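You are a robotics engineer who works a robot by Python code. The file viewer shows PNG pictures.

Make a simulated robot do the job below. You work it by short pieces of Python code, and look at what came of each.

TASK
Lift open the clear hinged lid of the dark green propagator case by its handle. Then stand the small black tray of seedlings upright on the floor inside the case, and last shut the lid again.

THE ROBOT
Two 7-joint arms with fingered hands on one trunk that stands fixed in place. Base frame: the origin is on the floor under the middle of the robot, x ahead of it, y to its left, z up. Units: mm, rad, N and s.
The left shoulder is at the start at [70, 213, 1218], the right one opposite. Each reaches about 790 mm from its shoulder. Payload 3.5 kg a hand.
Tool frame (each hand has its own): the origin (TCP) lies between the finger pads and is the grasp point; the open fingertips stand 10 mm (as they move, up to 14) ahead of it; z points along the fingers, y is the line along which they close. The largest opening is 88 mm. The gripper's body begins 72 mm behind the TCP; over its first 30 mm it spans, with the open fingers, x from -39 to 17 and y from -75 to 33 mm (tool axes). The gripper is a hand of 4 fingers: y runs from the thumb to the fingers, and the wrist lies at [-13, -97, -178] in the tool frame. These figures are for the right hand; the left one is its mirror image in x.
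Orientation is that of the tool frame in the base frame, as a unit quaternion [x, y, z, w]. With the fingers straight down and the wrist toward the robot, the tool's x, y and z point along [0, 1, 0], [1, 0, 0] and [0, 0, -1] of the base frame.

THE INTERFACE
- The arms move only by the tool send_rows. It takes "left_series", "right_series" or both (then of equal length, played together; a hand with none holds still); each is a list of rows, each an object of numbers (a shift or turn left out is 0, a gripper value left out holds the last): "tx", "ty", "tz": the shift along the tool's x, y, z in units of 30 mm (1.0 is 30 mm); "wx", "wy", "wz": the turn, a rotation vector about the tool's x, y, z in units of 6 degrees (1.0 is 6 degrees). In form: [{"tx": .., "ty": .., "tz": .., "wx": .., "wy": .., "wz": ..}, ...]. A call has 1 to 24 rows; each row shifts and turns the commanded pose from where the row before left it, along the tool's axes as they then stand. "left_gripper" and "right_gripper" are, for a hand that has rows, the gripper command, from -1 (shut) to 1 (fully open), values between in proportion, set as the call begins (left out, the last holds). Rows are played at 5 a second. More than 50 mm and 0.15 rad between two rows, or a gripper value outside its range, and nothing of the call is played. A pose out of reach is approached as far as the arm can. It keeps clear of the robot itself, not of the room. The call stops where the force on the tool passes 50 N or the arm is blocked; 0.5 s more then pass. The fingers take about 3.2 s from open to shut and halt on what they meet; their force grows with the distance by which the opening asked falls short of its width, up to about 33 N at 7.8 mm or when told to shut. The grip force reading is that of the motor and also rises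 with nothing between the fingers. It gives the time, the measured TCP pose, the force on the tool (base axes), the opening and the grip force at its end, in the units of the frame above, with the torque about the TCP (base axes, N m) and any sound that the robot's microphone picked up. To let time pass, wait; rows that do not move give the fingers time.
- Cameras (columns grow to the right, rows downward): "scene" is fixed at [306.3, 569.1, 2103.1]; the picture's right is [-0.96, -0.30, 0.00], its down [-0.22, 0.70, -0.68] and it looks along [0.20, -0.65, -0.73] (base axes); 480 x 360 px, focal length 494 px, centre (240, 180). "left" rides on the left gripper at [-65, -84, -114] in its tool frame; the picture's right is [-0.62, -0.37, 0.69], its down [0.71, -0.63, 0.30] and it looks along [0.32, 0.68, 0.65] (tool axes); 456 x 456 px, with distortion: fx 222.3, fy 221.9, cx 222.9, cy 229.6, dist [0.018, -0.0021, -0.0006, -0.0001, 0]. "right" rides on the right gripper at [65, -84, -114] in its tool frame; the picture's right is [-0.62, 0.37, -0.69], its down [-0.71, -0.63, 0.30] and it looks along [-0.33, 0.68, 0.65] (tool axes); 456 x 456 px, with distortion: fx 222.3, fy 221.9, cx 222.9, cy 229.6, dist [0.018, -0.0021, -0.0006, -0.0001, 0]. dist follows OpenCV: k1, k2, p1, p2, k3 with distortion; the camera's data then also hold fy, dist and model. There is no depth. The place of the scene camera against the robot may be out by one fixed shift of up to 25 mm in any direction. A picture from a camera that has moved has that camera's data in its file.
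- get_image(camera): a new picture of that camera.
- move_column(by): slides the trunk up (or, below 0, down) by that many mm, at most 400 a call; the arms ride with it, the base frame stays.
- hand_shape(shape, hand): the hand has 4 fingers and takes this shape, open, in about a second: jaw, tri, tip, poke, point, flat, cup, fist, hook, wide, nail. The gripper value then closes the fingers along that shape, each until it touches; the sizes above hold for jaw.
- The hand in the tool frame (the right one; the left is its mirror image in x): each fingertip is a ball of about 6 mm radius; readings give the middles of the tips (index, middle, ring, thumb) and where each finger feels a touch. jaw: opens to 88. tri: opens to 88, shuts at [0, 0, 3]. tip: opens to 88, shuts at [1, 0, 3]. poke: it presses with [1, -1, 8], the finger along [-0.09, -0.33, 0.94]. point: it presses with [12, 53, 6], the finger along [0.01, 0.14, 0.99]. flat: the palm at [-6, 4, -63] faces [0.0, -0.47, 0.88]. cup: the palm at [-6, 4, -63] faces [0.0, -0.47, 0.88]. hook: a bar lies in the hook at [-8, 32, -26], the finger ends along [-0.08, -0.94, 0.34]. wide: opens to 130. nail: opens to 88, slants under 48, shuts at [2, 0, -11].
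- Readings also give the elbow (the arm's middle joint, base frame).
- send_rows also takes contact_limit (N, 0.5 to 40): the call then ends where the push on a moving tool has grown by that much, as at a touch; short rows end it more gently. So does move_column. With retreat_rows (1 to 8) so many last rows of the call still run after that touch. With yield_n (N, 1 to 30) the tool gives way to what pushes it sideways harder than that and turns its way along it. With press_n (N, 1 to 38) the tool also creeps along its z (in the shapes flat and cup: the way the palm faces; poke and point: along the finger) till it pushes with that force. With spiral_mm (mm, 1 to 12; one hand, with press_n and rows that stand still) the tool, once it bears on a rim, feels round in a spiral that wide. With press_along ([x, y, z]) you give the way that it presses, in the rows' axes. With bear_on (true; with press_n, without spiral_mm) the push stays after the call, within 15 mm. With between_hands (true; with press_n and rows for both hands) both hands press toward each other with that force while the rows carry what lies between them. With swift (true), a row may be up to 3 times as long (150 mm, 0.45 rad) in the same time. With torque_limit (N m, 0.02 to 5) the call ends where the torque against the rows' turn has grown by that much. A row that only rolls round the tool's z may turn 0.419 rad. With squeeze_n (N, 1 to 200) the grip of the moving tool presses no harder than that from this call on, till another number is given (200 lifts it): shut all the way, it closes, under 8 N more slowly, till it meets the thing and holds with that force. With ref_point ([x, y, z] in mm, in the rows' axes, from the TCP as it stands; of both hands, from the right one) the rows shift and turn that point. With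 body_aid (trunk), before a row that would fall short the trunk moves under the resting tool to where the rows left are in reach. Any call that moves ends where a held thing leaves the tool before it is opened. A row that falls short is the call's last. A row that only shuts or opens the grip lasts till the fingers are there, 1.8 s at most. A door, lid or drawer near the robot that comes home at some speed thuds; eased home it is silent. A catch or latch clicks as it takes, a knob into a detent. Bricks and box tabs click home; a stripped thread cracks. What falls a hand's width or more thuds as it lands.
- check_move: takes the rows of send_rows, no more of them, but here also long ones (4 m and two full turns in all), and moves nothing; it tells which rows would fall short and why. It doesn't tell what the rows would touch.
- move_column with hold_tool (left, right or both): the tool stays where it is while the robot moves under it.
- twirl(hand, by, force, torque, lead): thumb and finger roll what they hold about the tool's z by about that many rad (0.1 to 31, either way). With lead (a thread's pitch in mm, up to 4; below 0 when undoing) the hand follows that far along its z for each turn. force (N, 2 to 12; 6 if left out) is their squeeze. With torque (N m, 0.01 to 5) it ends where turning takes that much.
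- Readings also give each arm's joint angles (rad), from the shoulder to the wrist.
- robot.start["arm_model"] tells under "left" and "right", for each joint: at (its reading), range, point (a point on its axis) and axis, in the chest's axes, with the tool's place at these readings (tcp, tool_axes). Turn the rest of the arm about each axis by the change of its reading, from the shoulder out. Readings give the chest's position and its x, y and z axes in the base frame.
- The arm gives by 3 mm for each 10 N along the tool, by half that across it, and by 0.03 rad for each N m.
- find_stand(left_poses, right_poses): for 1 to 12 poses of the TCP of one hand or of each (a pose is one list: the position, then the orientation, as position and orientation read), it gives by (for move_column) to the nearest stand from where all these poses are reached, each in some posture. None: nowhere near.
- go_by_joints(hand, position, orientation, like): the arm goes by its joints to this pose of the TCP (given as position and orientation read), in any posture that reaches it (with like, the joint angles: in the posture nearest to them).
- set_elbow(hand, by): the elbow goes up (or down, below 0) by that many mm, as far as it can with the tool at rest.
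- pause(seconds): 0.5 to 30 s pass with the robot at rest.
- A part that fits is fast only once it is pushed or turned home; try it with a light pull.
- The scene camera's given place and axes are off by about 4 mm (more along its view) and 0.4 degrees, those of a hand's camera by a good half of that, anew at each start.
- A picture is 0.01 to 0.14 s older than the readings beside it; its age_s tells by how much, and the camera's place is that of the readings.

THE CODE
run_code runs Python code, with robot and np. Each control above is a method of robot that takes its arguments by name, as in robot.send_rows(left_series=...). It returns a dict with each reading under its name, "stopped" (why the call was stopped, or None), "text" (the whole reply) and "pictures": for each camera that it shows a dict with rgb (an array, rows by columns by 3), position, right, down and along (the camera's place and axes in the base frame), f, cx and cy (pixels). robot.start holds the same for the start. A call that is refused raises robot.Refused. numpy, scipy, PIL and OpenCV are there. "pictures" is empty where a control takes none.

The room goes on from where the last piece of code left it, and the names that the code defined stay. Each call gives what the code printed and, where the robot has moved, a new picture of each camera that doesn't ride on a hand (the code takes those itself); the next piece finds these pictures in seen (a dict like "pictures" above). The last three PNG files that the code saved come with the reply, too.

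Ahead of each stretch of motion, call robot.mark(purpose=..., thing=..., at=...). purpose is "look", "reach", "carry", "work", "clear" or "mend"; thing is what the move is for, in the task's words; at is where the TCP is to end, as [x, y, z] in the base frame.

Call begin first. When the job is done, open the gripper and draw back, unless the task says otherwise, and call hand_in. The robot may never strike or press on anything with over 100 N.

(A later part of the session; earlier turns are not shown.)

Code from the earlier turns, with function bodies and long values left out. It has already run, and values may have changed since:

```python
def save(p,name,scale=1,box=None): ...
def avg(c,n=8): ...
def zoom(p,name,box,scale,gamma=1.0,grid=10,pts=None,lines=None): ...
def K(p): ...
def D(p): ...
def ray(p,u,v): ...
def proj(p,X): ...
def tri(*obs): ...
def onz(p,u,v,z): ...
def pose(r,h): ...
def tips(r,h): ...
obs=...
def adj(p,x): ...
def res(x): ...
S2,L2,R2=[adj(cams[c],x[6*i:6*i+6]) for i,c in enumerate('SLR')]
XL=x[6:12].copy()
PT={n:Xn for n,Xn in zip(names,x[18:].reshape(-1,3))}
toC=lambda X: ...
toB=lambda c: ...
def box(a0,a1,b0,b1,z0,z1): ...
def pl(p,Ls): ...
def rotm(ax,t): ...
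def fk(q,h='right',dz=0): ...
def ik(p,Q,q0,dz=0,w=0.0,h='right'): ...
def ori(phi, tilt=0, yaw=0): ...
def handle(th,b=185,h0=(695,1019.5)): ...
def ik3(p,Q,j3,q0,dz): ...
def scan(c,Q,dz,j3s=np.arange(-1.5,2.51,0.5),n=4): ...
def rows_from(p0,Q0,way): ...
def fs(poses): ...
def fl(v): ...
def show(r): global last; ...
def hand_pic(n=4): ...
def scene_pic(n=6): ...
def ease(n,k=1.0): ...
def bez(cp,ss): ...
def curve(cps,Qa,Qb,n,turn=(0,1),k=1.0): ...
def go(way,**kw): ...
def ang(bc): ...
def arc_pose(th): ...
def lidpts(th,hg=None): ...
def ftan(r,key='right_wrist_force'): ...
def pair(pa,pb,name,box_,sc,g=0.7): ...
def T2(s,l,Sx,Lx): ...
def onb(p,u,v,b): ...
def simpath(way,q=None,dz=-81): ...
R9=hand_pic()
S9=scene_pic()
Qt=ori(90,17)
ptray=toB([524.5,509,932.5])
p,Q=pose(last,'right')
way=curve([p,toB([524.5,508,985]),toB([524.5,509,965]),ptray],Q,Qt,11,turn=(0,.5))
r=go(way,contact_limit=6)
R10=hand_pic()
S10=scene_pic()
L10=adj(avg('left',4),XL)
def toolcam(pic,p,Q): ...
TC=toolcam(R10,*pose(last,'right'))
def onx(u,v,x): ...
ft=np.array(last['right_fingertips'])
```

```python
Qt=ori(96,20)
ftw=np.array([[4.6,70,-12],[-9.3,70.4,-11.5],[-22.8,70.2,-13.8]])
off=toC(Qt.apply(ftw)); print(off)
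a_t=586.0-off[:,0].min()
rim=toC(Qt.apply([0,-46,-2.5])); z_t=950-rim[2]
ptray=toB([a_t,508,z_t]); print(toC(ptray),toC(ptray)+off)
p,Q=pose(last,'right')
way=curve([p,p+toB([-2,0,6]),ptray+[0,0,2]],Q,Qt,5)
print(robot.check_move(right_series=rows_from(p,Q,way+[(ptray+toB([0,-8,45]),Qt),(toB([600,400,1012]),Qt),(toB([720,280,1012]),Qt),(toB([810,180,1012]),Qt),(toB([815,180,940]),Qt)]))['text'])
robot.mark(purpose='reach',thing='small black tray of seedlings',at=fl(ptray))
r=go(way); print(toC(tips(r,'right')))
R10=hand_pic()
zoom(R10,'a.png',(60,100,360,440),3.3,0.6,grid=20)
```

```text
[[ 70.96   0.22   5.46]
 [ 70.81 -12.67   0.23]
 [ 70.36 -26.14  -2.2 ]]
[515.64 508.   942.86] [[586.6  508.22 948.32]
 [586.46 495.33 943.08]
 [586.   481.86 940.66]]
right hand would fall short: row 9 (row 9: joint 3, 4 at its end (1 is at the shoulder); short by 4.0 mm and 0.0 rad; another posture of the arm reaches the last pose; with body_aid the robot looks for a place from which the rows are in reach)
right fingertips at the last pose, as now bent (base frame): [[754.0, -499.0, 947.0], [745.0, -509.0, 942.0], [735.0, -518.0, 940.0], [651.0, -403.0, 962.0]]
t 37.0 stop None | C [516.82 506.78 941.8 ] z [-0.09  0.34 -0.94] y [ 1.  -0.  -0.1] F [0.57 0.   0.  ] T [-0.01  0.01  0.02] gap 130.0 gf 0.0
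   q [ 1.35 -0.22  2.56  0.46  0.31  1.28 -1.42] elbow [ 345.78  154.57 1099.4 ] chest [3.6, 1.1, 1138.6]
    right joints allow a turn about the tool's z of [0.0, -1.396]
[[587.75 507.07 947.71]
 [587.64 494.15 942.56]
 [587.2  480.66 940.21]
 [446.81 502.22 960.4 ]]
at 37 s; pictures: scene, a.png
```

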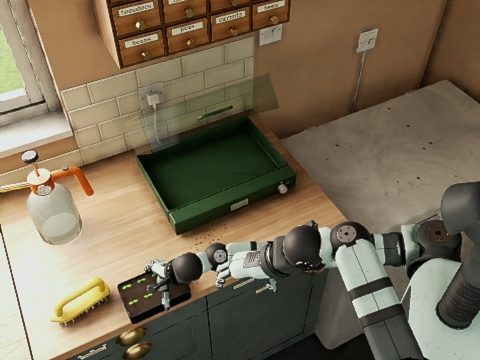

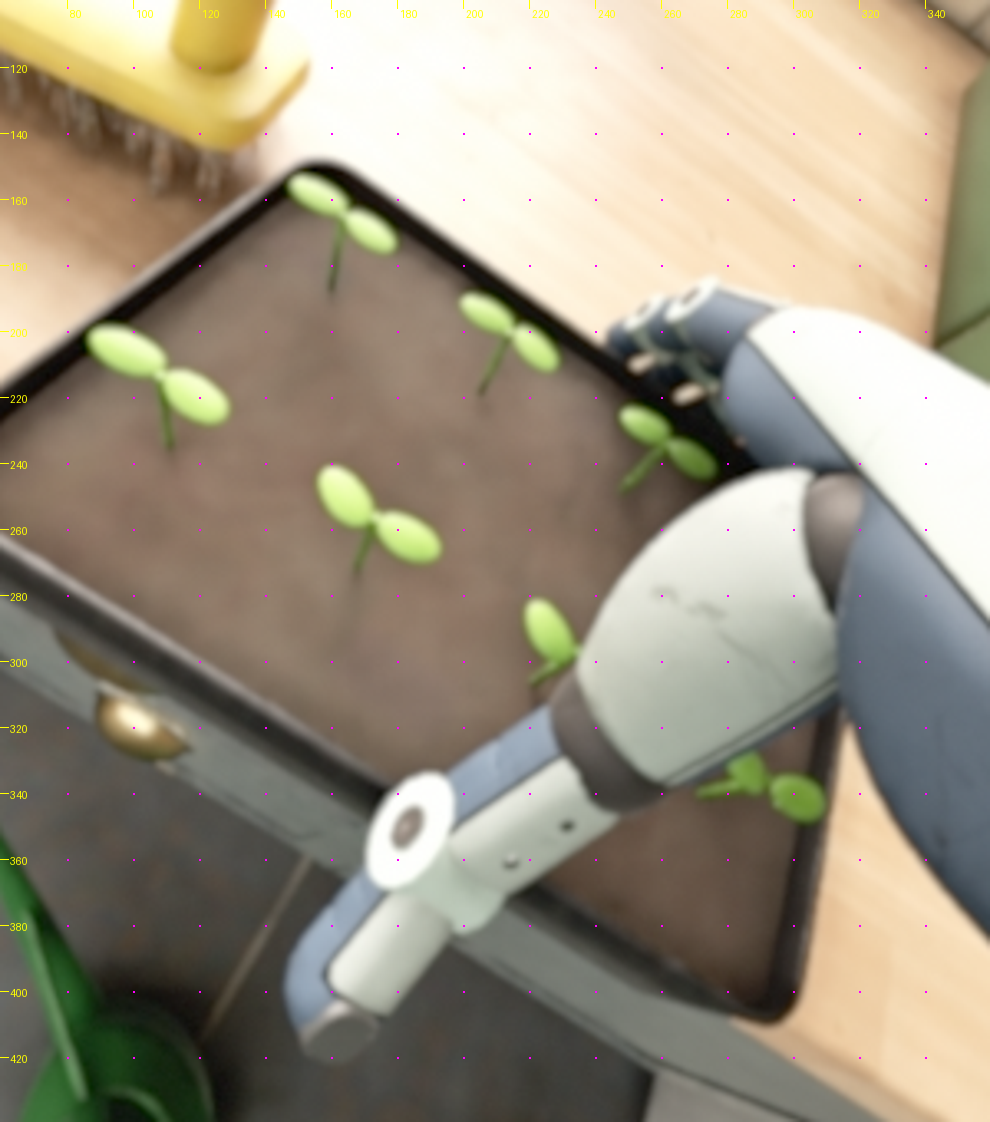

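```python
r=robot.send_rows(right_series=[{},{},{}],right_gripper=-1,squeeze_n=20); show(r)
def gripinfo(r):
    p,Q=pose(r,'right'); print('tips',r['right_fingertips']); print(toC(tips(r,'right')))
    print('touch',[None if t is None else toC(p+Q.apply(t)) for t in r.get('right_touch',[])])
gripinfo(r)
R11=hand_pic(); S11=scene_pic()
SEED=np.array([PT['s%d'%i] for i in range(1,9)])
zoom(R11,'a.png',(60,100,360,440),3.3,0.6,grid=20,pts=list(proj(R11,SEED)))
zoom(S11,'b.png',(105,230,225,335),8,0.6,grid=20,pts=list(proj(S11,SEED)))
```

```text
t 41.0 stop None | C [516.4 508.2 943.5] z [-0.1   0.34 -0.94] y [ 0.99  0.   -0.1 ] F [ 0.35 -0.78  1.1 ] T [-0.03  0.08  0.04] gap 113.0 gf 20.5
   q [ 1.35 -0.22  2.56  0.46  0.31  1.28 -1.43] elbow [ 345.7   154.36 1100.4 ] chest [3.2, 0.9, 1138.6]
    left_mean force [0.07, -0.06, -0.15]
    right_mean force [0.13, -0.49, 0.86]
    right_touch [[5.5, 56.9, -9.5], [-8.8, 58.3, -4.1], [-25.3, 56.0, -21.9], [-0.3, -52.4, -2.0]]
    right joints allow a turn about the tool's z of [0.0, -1.396]
tips [[5.0, 61.2, -5.0], [-9.4, 62.5, -3.1], [-23.3, 62.5, -8.0], [1.1, -56.5, -2.9]]
[[577.93 511.29 943.69]
 [578.57 498.36 936.97]
 [578.58 483.63 936.93]
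 [460.5  508.21 952.27]]
touch [array([574.1 , 510.25, 948.51]), array([574.5 , 498.59, 938.53]), array([573.37, 477.07, 949.94]), array([464.45, 507.19, 950.55])]
at 41 s; pictures: scene, a.png, b.png
```

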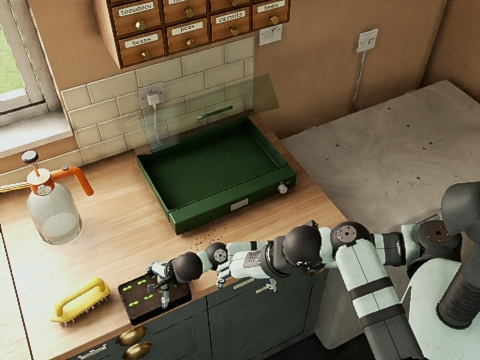

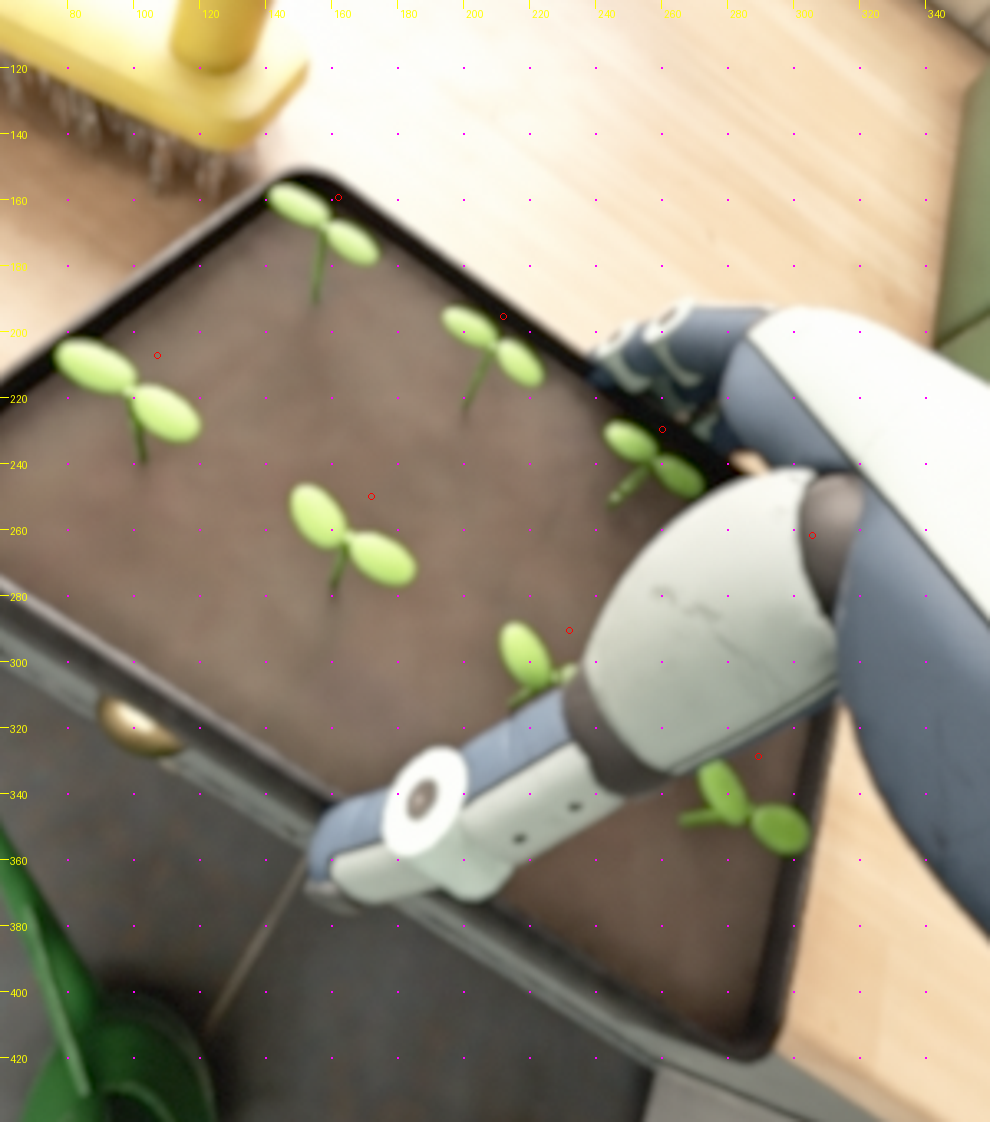

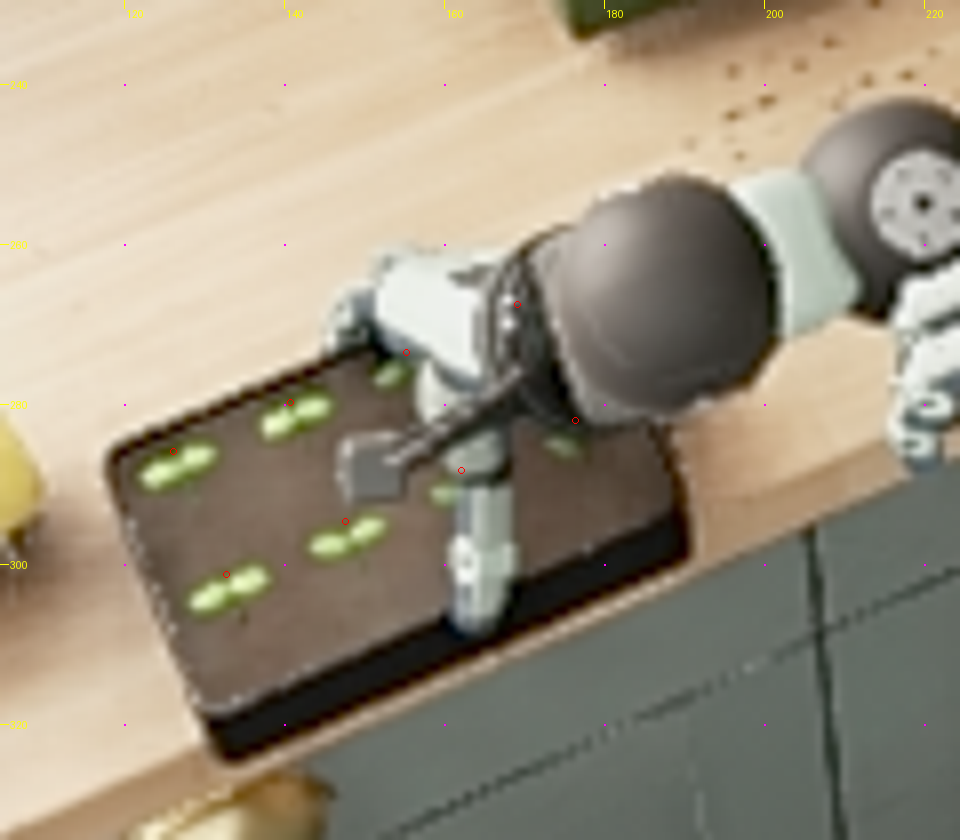

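```python
Qt=ori(93,19); ptray=toB([517.5,508,938.5])
robot.mark(purpose='mend',thing='small black tray of seedlings, deeper grip',at=fl(ptray))
p,Q=pose(last,'right')
r=go([(p,Q),(p,Q)]+curve([p,ptray],Q,Qt,5),right_gripper=0.86); gripinfo(r)
r=robot.send_rows(right_series=[{},{}],right_gripper=-1,squeeze_n=20); show(r); gripinfo(r)
R11=hand_pic(); S11=scene_pic()
zoom(R11,'a.png',(60,100,360,440),3.3,0.6,grid=20,pts=list(proj(R11,SEED)))
zoom(S11,'b.png',(105,230,225,335),8,0.6,grid=20,pts=list(proj(S11,SEED)))
```

```text
t 43.6 stop None | C [516.33 507.28 938.3 ] z [-0.05  0.33 -0.94] y [ 1.   -0.   -0.06] F [ 0.14  0.28 -0.1 ] T [0.   0.04 0.03] gap 120.5 gf 0.0
   q [ 1.33 -0.21  2.5   0.49  0.3   1.28 -1.41] elbow [ 343.23  152.45 1093.7 ] chest [3.6, 1.2, 1138.6]
    right joints allow a turn about the tool's z of [0.0, -1.396]
tips [[4.9, 65.5, -8.6], [-9.3, 66.3, -6.7], [-23.0, 67.6, -9.6], [-1.0, -67.1, -8.9]]
[[582.28 508.97 944.29]
 [582.69 496.17 937.83]
 [583.86 482.27 936.03]
 [449.79 503.57 950.19]]
touch []
t 45.1 stop None | C [518.03 507.7  938.3 ] z [-0.05  0.32 -0.94] y [ 1.   -0.   -0.05] F [ 0.92 -0.21  2.8 ] T [-0.01  0.14 -0.03] gap 109.6 gf 19.8
   q [ 1.34 -0.21  2.5   0.48  0.3   1.28 -1.41] elbow [ 344.15  155.07 1094.4 ] chest [3.1, 0.9, 1138.6]
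    left_mean force [-0.01, 0.05, 0.18]
    right_mean force [0.41, -0.76, 1.69]
    right_touch [[5.9, 53.4, -13.1], [-8.9, 54.7, -2.2], [-23.8, 53.2, -22.6], [-0.3, -55.9, -8.9]]
    right joints allow a turn about the tool's z of [0.0, -1.396]
tips [[5.6, 59.3, -4.8], [-9.0, 59.3, -1.8], [-23.2, 61.0, -6.9], [0.6, -61.3, -4.7]]
[[577.58 511.39 941.51]
 [577.17 498.55 933.95]
 [578.87 483.47 934.07]
 [457.06 506.8  946.18]]
touch [array([572.11, 508.99, 949.76]), array([572.6 , 498.52, 934.6 ]), array([571.85, 477.81, 949.12]), array([462.64, 504.58, 949.57])]
at 45 s; pictures: scene, a.png, b.png
```

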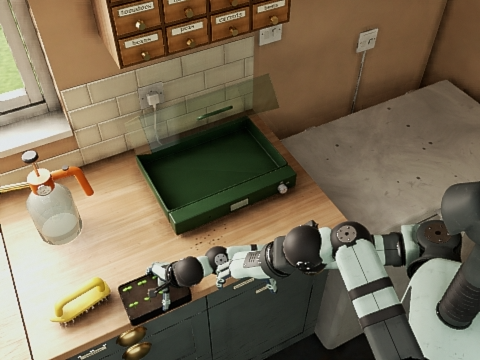

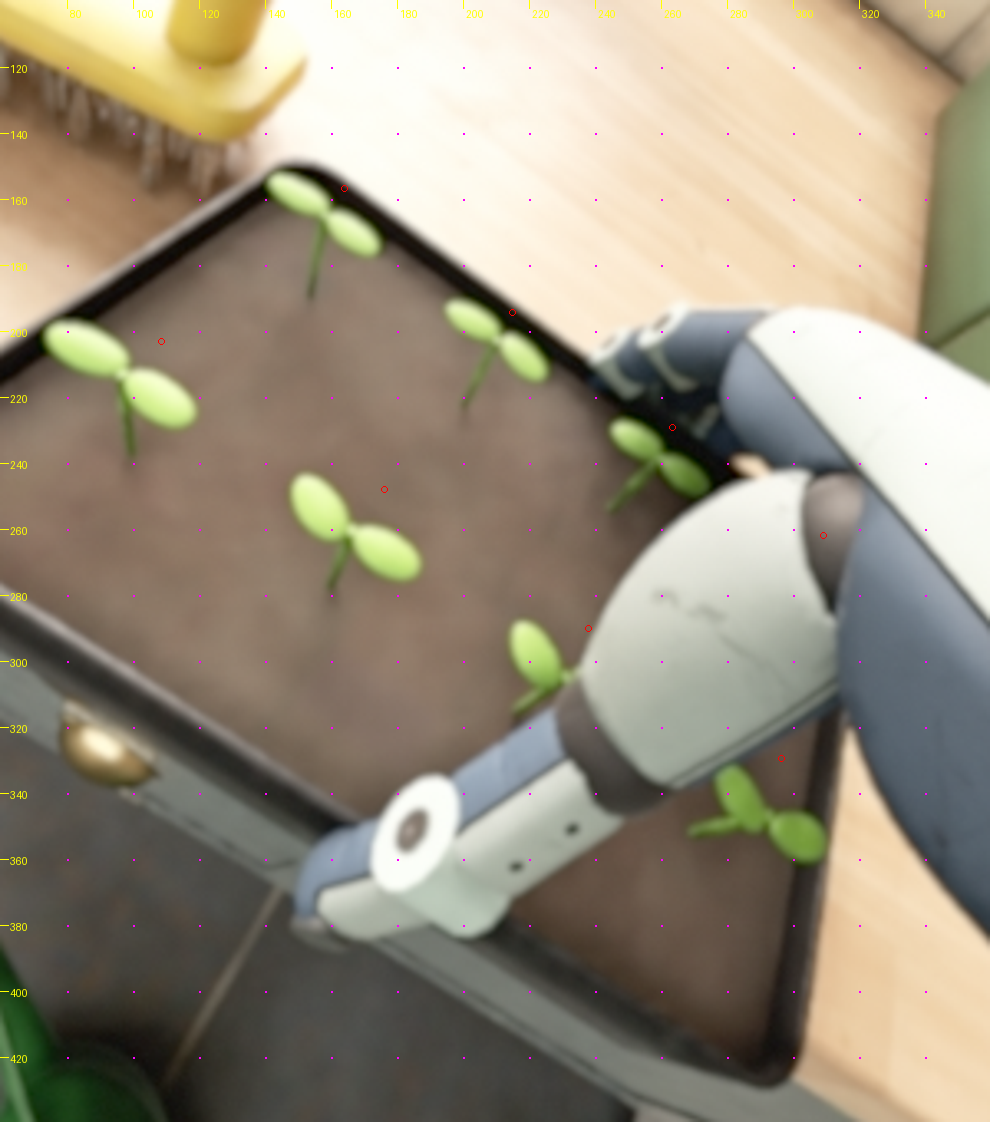

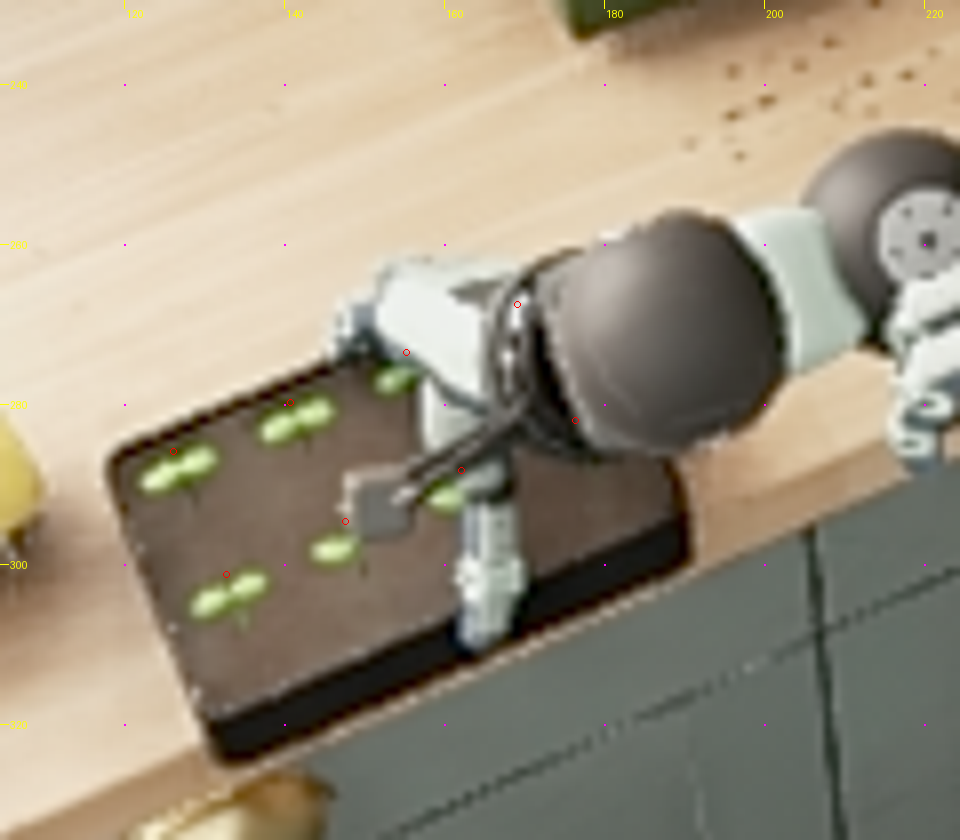

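```python
for uv in [(168.7,209.8),(230,185),(286,162.3),(175,223),(296,174),(136,154.7),(247,115.5)]: print(toC(onz(S9,*uv,966.5)))
print(onb(S9,151.3,153,385),onb(S9,278.7,107,-30))
pplace=toB([824,170,943])
robot.mark(purpose='carry',thing='small black tray of seedlings',at=fl(pplace))
p,Q=pose(last,'right'); TC0=toolcam(R11,p,Q)
r=go(curve([p,p+[0,0,7],p+toB([6,-4,13])],Q,Q,5)+[(p+toB([6,-4,13]),Q)]*2); gripinfo(r)
R12=hand_pic(); S12=scene_pic(); L12=adj(avg('left',4),XL)
pair(R11,R12,'a.png',(60,100,360,440),2.6,0.6)
zoom(S12,'b.png',(105,230,225,335),7,0.6,grid=20)
zoom(L12,'c.png',(230,120,380,240),6,0.6,grid=20)
p,Q=pose(last,'right')
for b in (180,160,140):
    w=[(toB([560,470,1000]),Q),(toB([640,370,1006]),Q),(toB([720,260,1006]),Q),(toB([803,b+5,1004]),Q),(toB([822,b,975]),Q),(toB([824,b,936]),Q)]
    print(b,robot.check_move(right_series=rows_from(p,Q,w))['text'].split('\n')[0])
```

```text
[737.8  380.45 966.5 ]
[741.13 174.94 966.5 ]
[744.62 -29.97 966.5 ]
[683.42 383.02 966.5 ]
[685.31 -30.73 966.5 ]
[1005.15  386.84  966.5 ]
[1009.77  -29.71  966.5 ]
[ 801.91  385.   1147.78] [ 810.08  -30.   1147.02]
t 47.4 stop None | C [522.2  502.54 951.6 ] z [-0.05  0.32 -0.95] y [ 1.   -0.   -0.05] F [-0.28 -0.57 -3.2 ] T [-0.01  0.   -0.02] gap 107.9 gf 20.2
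   q [ 1.34 -0.19  2.52  0.53  0.34  1.32 -1.4 ] elbow [ 350.23  153.23 1095.1 ] chest [4.3, -0.3, 1138.2]
    left_mean force [-0.16, -0.06, -0.06]
    right_mean force [0.17, -0.23, -4.02]
    right_touch [[5.4, 53.9, -11.7], [-10.4, 53.8, -1.2], [-24.0, 53.2, -22.4], [1.0, -55.7, -7.1]]
    right joints allow a turn about the tool's z of [0.0, -1.396]
tips [[5.2, 57.6, -3.2], [-8.8, 58.0, -1.1], [-23.3, 59.4, -5.8], [-0.2, -61.3, -4.0]]
[[579.97 506.38 953.21]
 [580.01 493.81 946.69]
 [581.38 478.57 946.38]
 [461.19 501.11 958.61]]
touch [array([576.71, 503.83, 961.51]), array([575.79, 492.27, 946.49]), array([576.02, 472.55, 962.18]), array([466.96, 501.24, 961.62])]
180 every row is in reach
160 every row is in reach
140 every row is in reach
at 47 s; pictures: scene, a.png, b.png, c.png
```

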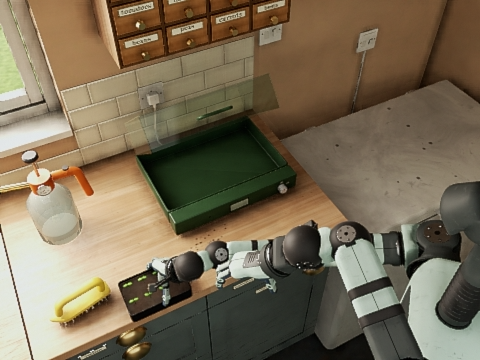

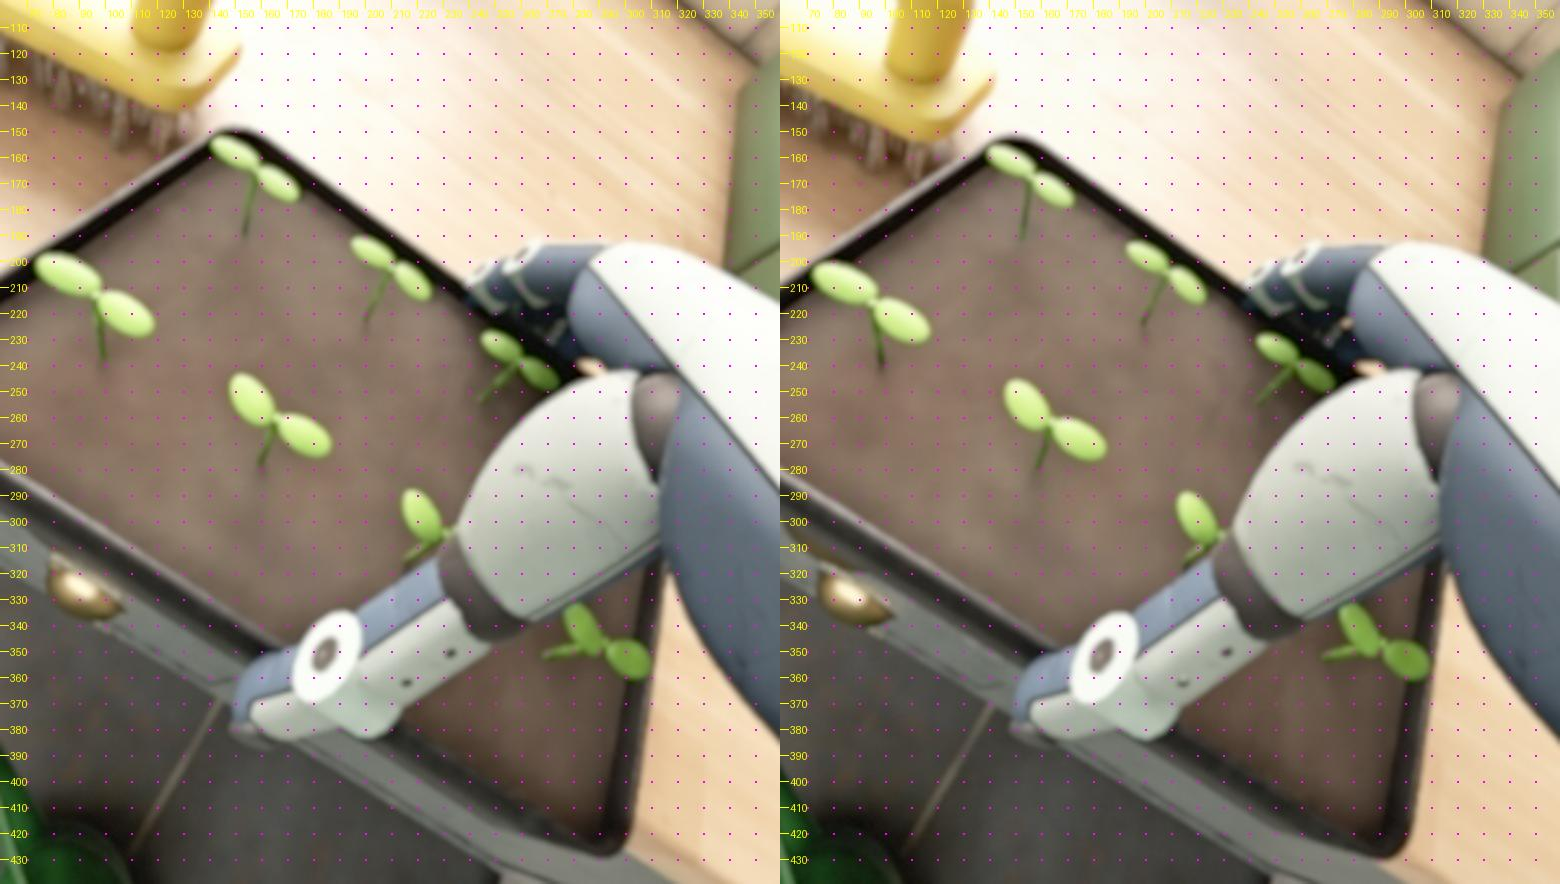

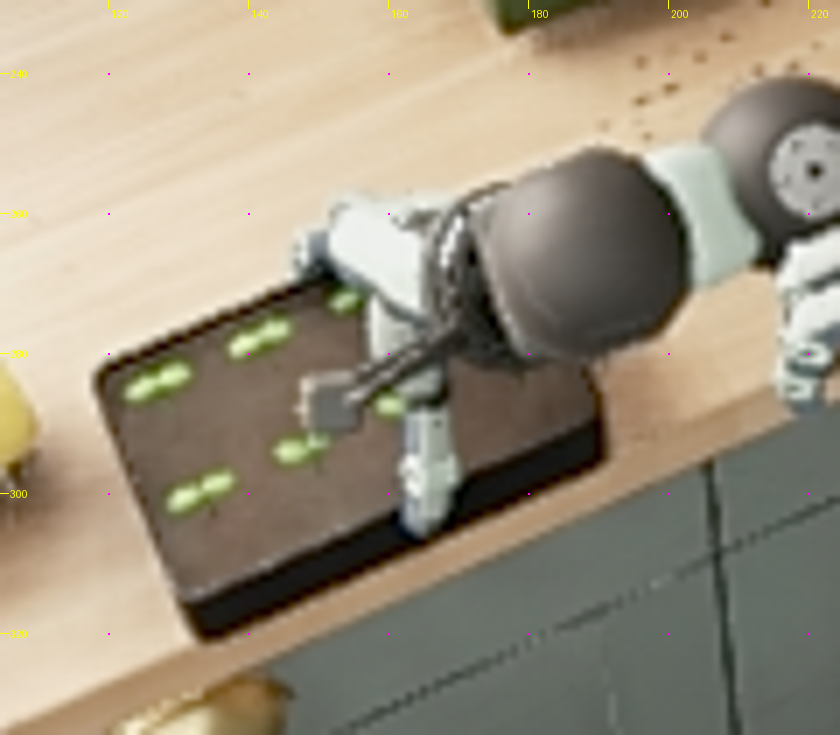

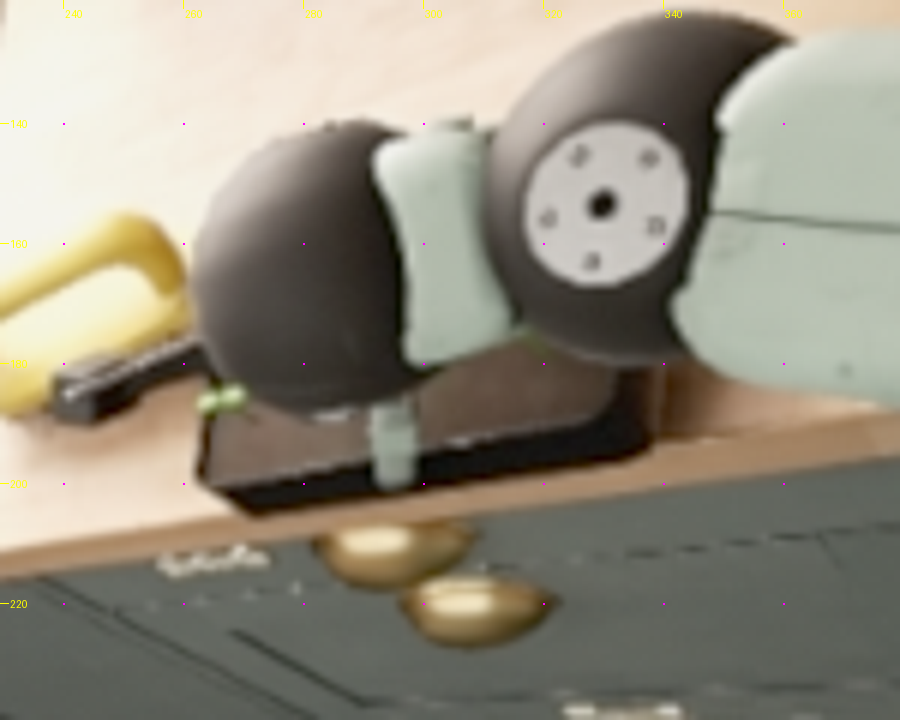

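```python
p,Q=pose(last,'right')
way=curve([p,toB([528,492,1025]),toB([560,420,1012]),toB([660,200,1004]),toB([795,175,1005])],Q,Q,24,k=0.95)
print([toC(w[0]).round().tolist() for w in way])
chk=robot.check_move(right_series=rows_from(p,Q,way))['text']; print(chk); assert chk.startswith('every row')
r=go(way); gripinfo(r)
R13=hand_pic(); S13=scene_pic(); L13=adj(avg('left',4),XL)
pair(R12,R13,'a.png',(20,60,400,456),2.2,0.6)
zoom(S13,'b.png',(120,60,330,260),5,0.7,grid=20)
```

```text
[[522.0, 502.0, 955.0], [523.0, 500.0, 962.0], [525.0, 496.0, 972.0], [529.0, 488.0, 984.0], [535.0, 475.0, 994.0], [544.0, 458.0, 1000.0], [554.0, 438.0, 1005.0], [565.0, 416.0, 1007.0], [578.0, 393.0, 1009.0], [591.0, 369.0, 1009.0], [606.0, 345.0, 1009.0], [622.0, 322.0, 1009.0], [638.0, 298.0, 1008.0], [655.0, 276.0, 1007.0], [673.0, 255.0, 1007.0], [691.0, 236.0, 1006.0], [710.0, 220.0, 1006.0], [727.0, 206.0, 1005.0], [745.0, 195.0, 1005.0], [760.0, 186.0, 1005.0], [774.0, 181.0, 1005.0], [785.0, 177.0, 1005.0], [792.0, 176.0, 1005.0], [795.0, 175.0, 1005.0]]
every row is in reach
right fingertips at the last pose, as now bent (base frame): [[729.0, -477.0, 1005.0], [720.0, -485.0, 999.0], [710.0, -497.0, 999.0], [642.0, -396.0, 1011.0]]
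t 54.2 stop None | C [ 794.29  175.43 1003.6 ] z [-0.05  0.32 -0.95] y [ 1.   -0.   -0.05] F [-0.35 -0.64 -4.  ] T [-0.03 -0.04 -0.01] gap 106.0 gf 20.6
   q [ 1.88  0.68  1.23  0.7   1.04 -0.01 -0.61] elbow [ 486.63  -49.21 1204.6 ] chest [4.3, -0.1, 1138.1]
    right_touch [[5.8, 52.8, -10.3], [-8.9, 53.1, 0.3], [-23.9, 51.0, -21.5], [0.5, -56.7, -7.0]]
    right joints allow a turn about the tool's z of [0.175, -1.222]
tips [[5.1, 57.2, -2.8], [-9.1, 57.8, -1.1], [-23.6, 57.6, -3.9], [0.0, -61.9, -4.1]]
[[ 851.64  179.31 1004.82]
 [ 851.9   166.42  998.6 ]
 [ 851.58  151.79  996.59]
 [ 732.69  174.16 1010.8 ]]
touch [array([ 847.64,  177.56, 1012.37]), array([847.14, 167.06, 997.6 ]), array([ 845.87,  145.83, 1013.48]), array([ 738.04,  173.69, 1013.42])]
at 54 s; pictures: scene, a.png, b.png
```

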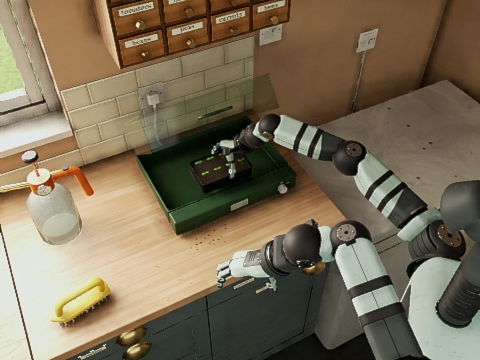

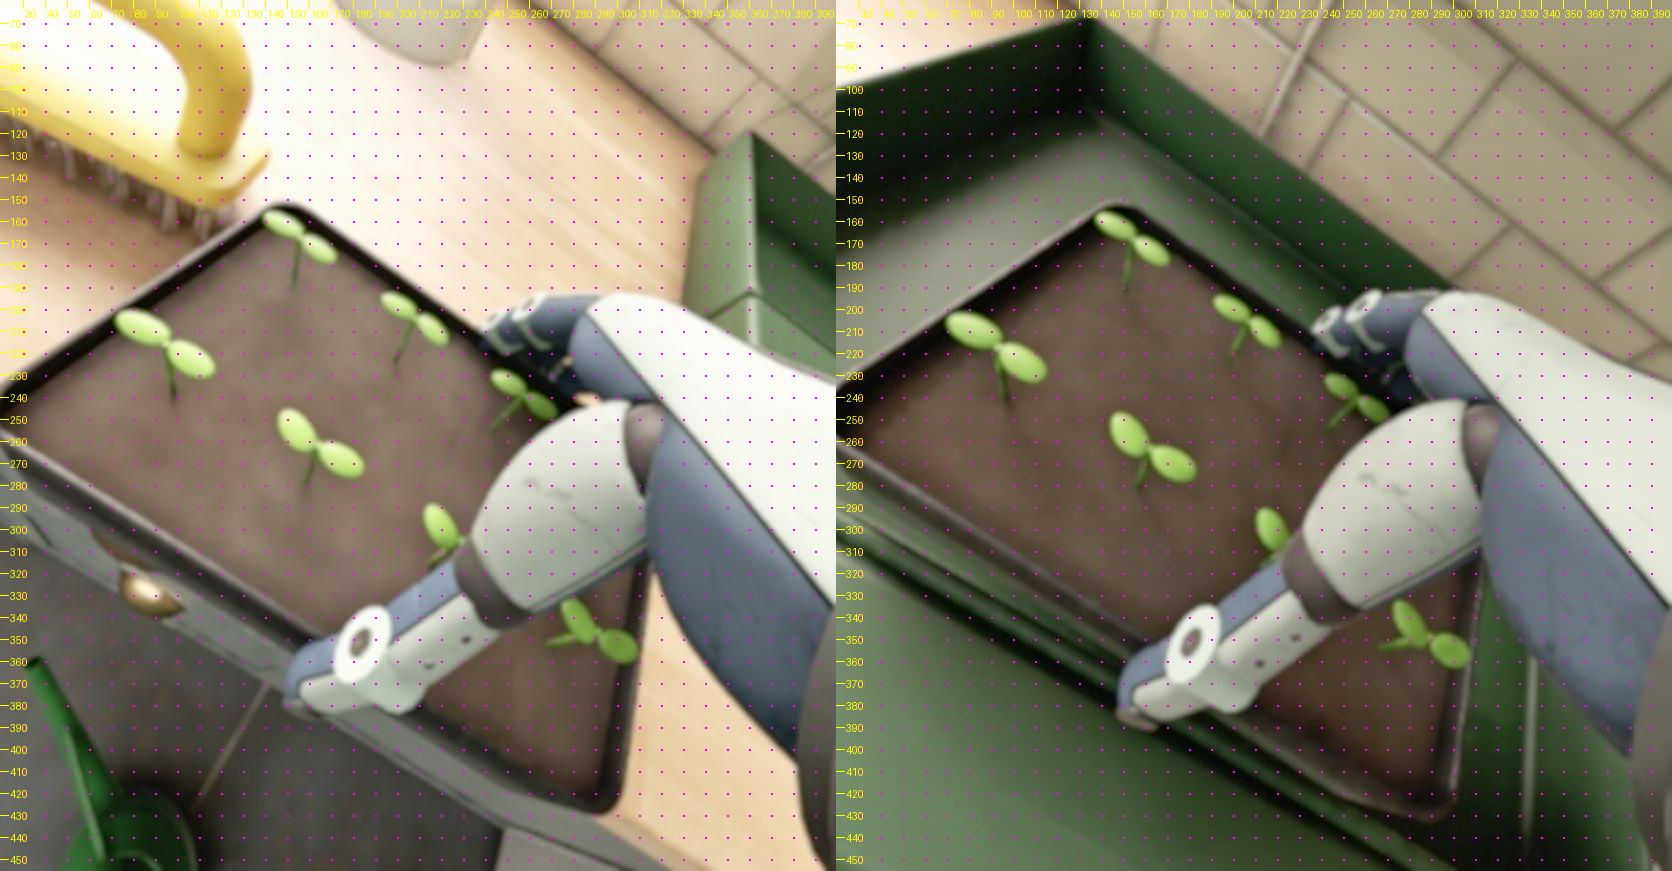

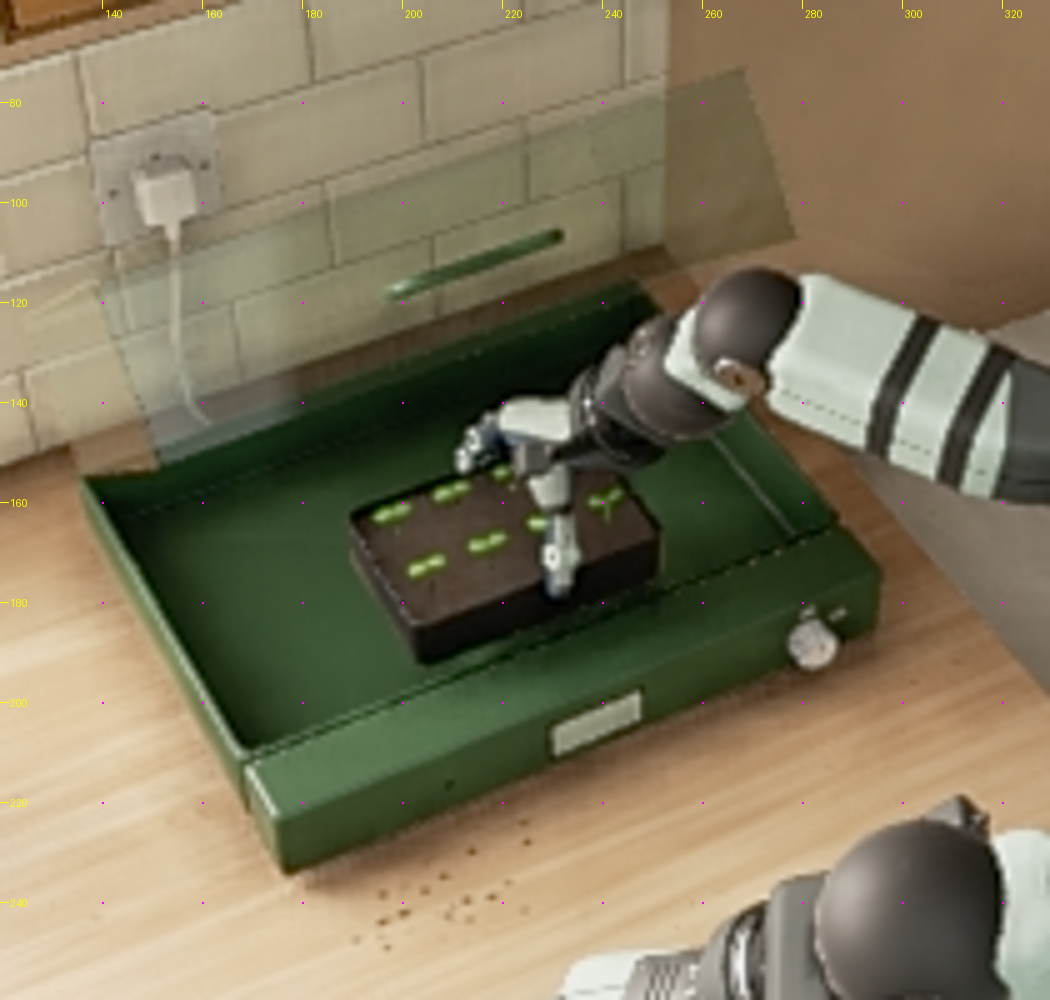

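```python
p,Q=pose(last,'right')
way=curve([p,toB([822,175,1003]),toB([827,175,990]),toB([827,175,940])],Q,Q,18,k=0.6)
print([toC(w[0]).round().tolist() for w in way])
chk=robot.check_move(right_series=rows_from(p,Q,way))['text']; print(chk); assert chk.startswith('every row')
robot.mark(purpose='carry',thing='small black tray of seedlings',at=fl(toB([827,175,945])))
r=go(way,contact_limit=3.5); gripinfo(r)
R14=hand_pic(); S14=scene_pic()
pair(R13,R14,'a.png',(20,60,400,456),2.2,0.6)
zoom(S14,'b.png',(120,60,330,260),5,0.7,grid=20)
```

```text
[[797.0, 175.0, 1004.0], [800.0, 175.0, 1003.0], [803.0, 175.0, 1003.0], [808.0, 175.0, 1002.0], [812.0, 175.0, 1000.0], [817.0, 175.0, 997.0], [820.0, 175.0, 992.0], [822.0, 175.0, 987.0], [824.0, 175.0, 981.0], [825.0, 175.0, 975.0], [826.0, 175.0, 970.0], [826.0, 175.0, 964.0], [827.0, 175.0, 959.0], [827.0, 175.0, 954.0], [827.0, 175.0, 949.0], [827.0, 175.0, 945.0], [827.0, 175.0, 942.0], [827.0, 175.0, 940.0]]
every row is in reach
right fingertips at the last pose, as now bent (base frame): [[752.0, -499.0, 942.0], [742.0, -508.0, 935.0], [733.0, -519.0, 934.0], [664.0, -419.0, 947.0]]
t 58.6 stop stopped in row 18 (right hand): the force on the tool changed by as much as was asked; the commanded pose now lies on the row's line, as far along as the tool got | C [827.39 176.14 945.3 ] z [-0.05  0.32 -0.94] y [ 1.   -0.   -0.05] F [ 0.07 -0.78 -1.8 ] T [-0.05 -0.02 -0.01] gap 106.0 gf 19.3
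   q [ 1.74  0.5   0.78  0.38  0.7  -0.42 -0.39] elbow [ 479.84    0.   1163.6 ] chest [4.2, 0.2, 1138.0]
    right_touch [[5.7, 52.8, -10.9], [-9.5, 52.8, 0.2], [-23.3, 53.0, -20.9], [-0.1, -56.9, -7.4]]
    right joints allow a turn about the tool's z of [0.0, -0.698]
    stopped in row 18 (right hand) the force on the tool changed by as much as was asked; the commanded pose now lies on the row's line, as far along as the tool got
tips [[6.3, 56.7, -3.1], [-9.1, 57.8, -1.1], [-23.6, 57.6, -3.9], [0.0, -61.9, -4.1]]
[[884.27 181.04 947.27]
 [885.   167.13 940.33]
 [884.67 152.5  938.29]
 [765.78 174.86 952.45]]
touch [array([880.76, 177.95, 954.65]), array([879.93, 167.17, 939.24]), array([880.93, 147.27, 954.69]), array([770.93, 173.69, 955.27])]
at 59 s; pictures: scene, a.png, b.png
```

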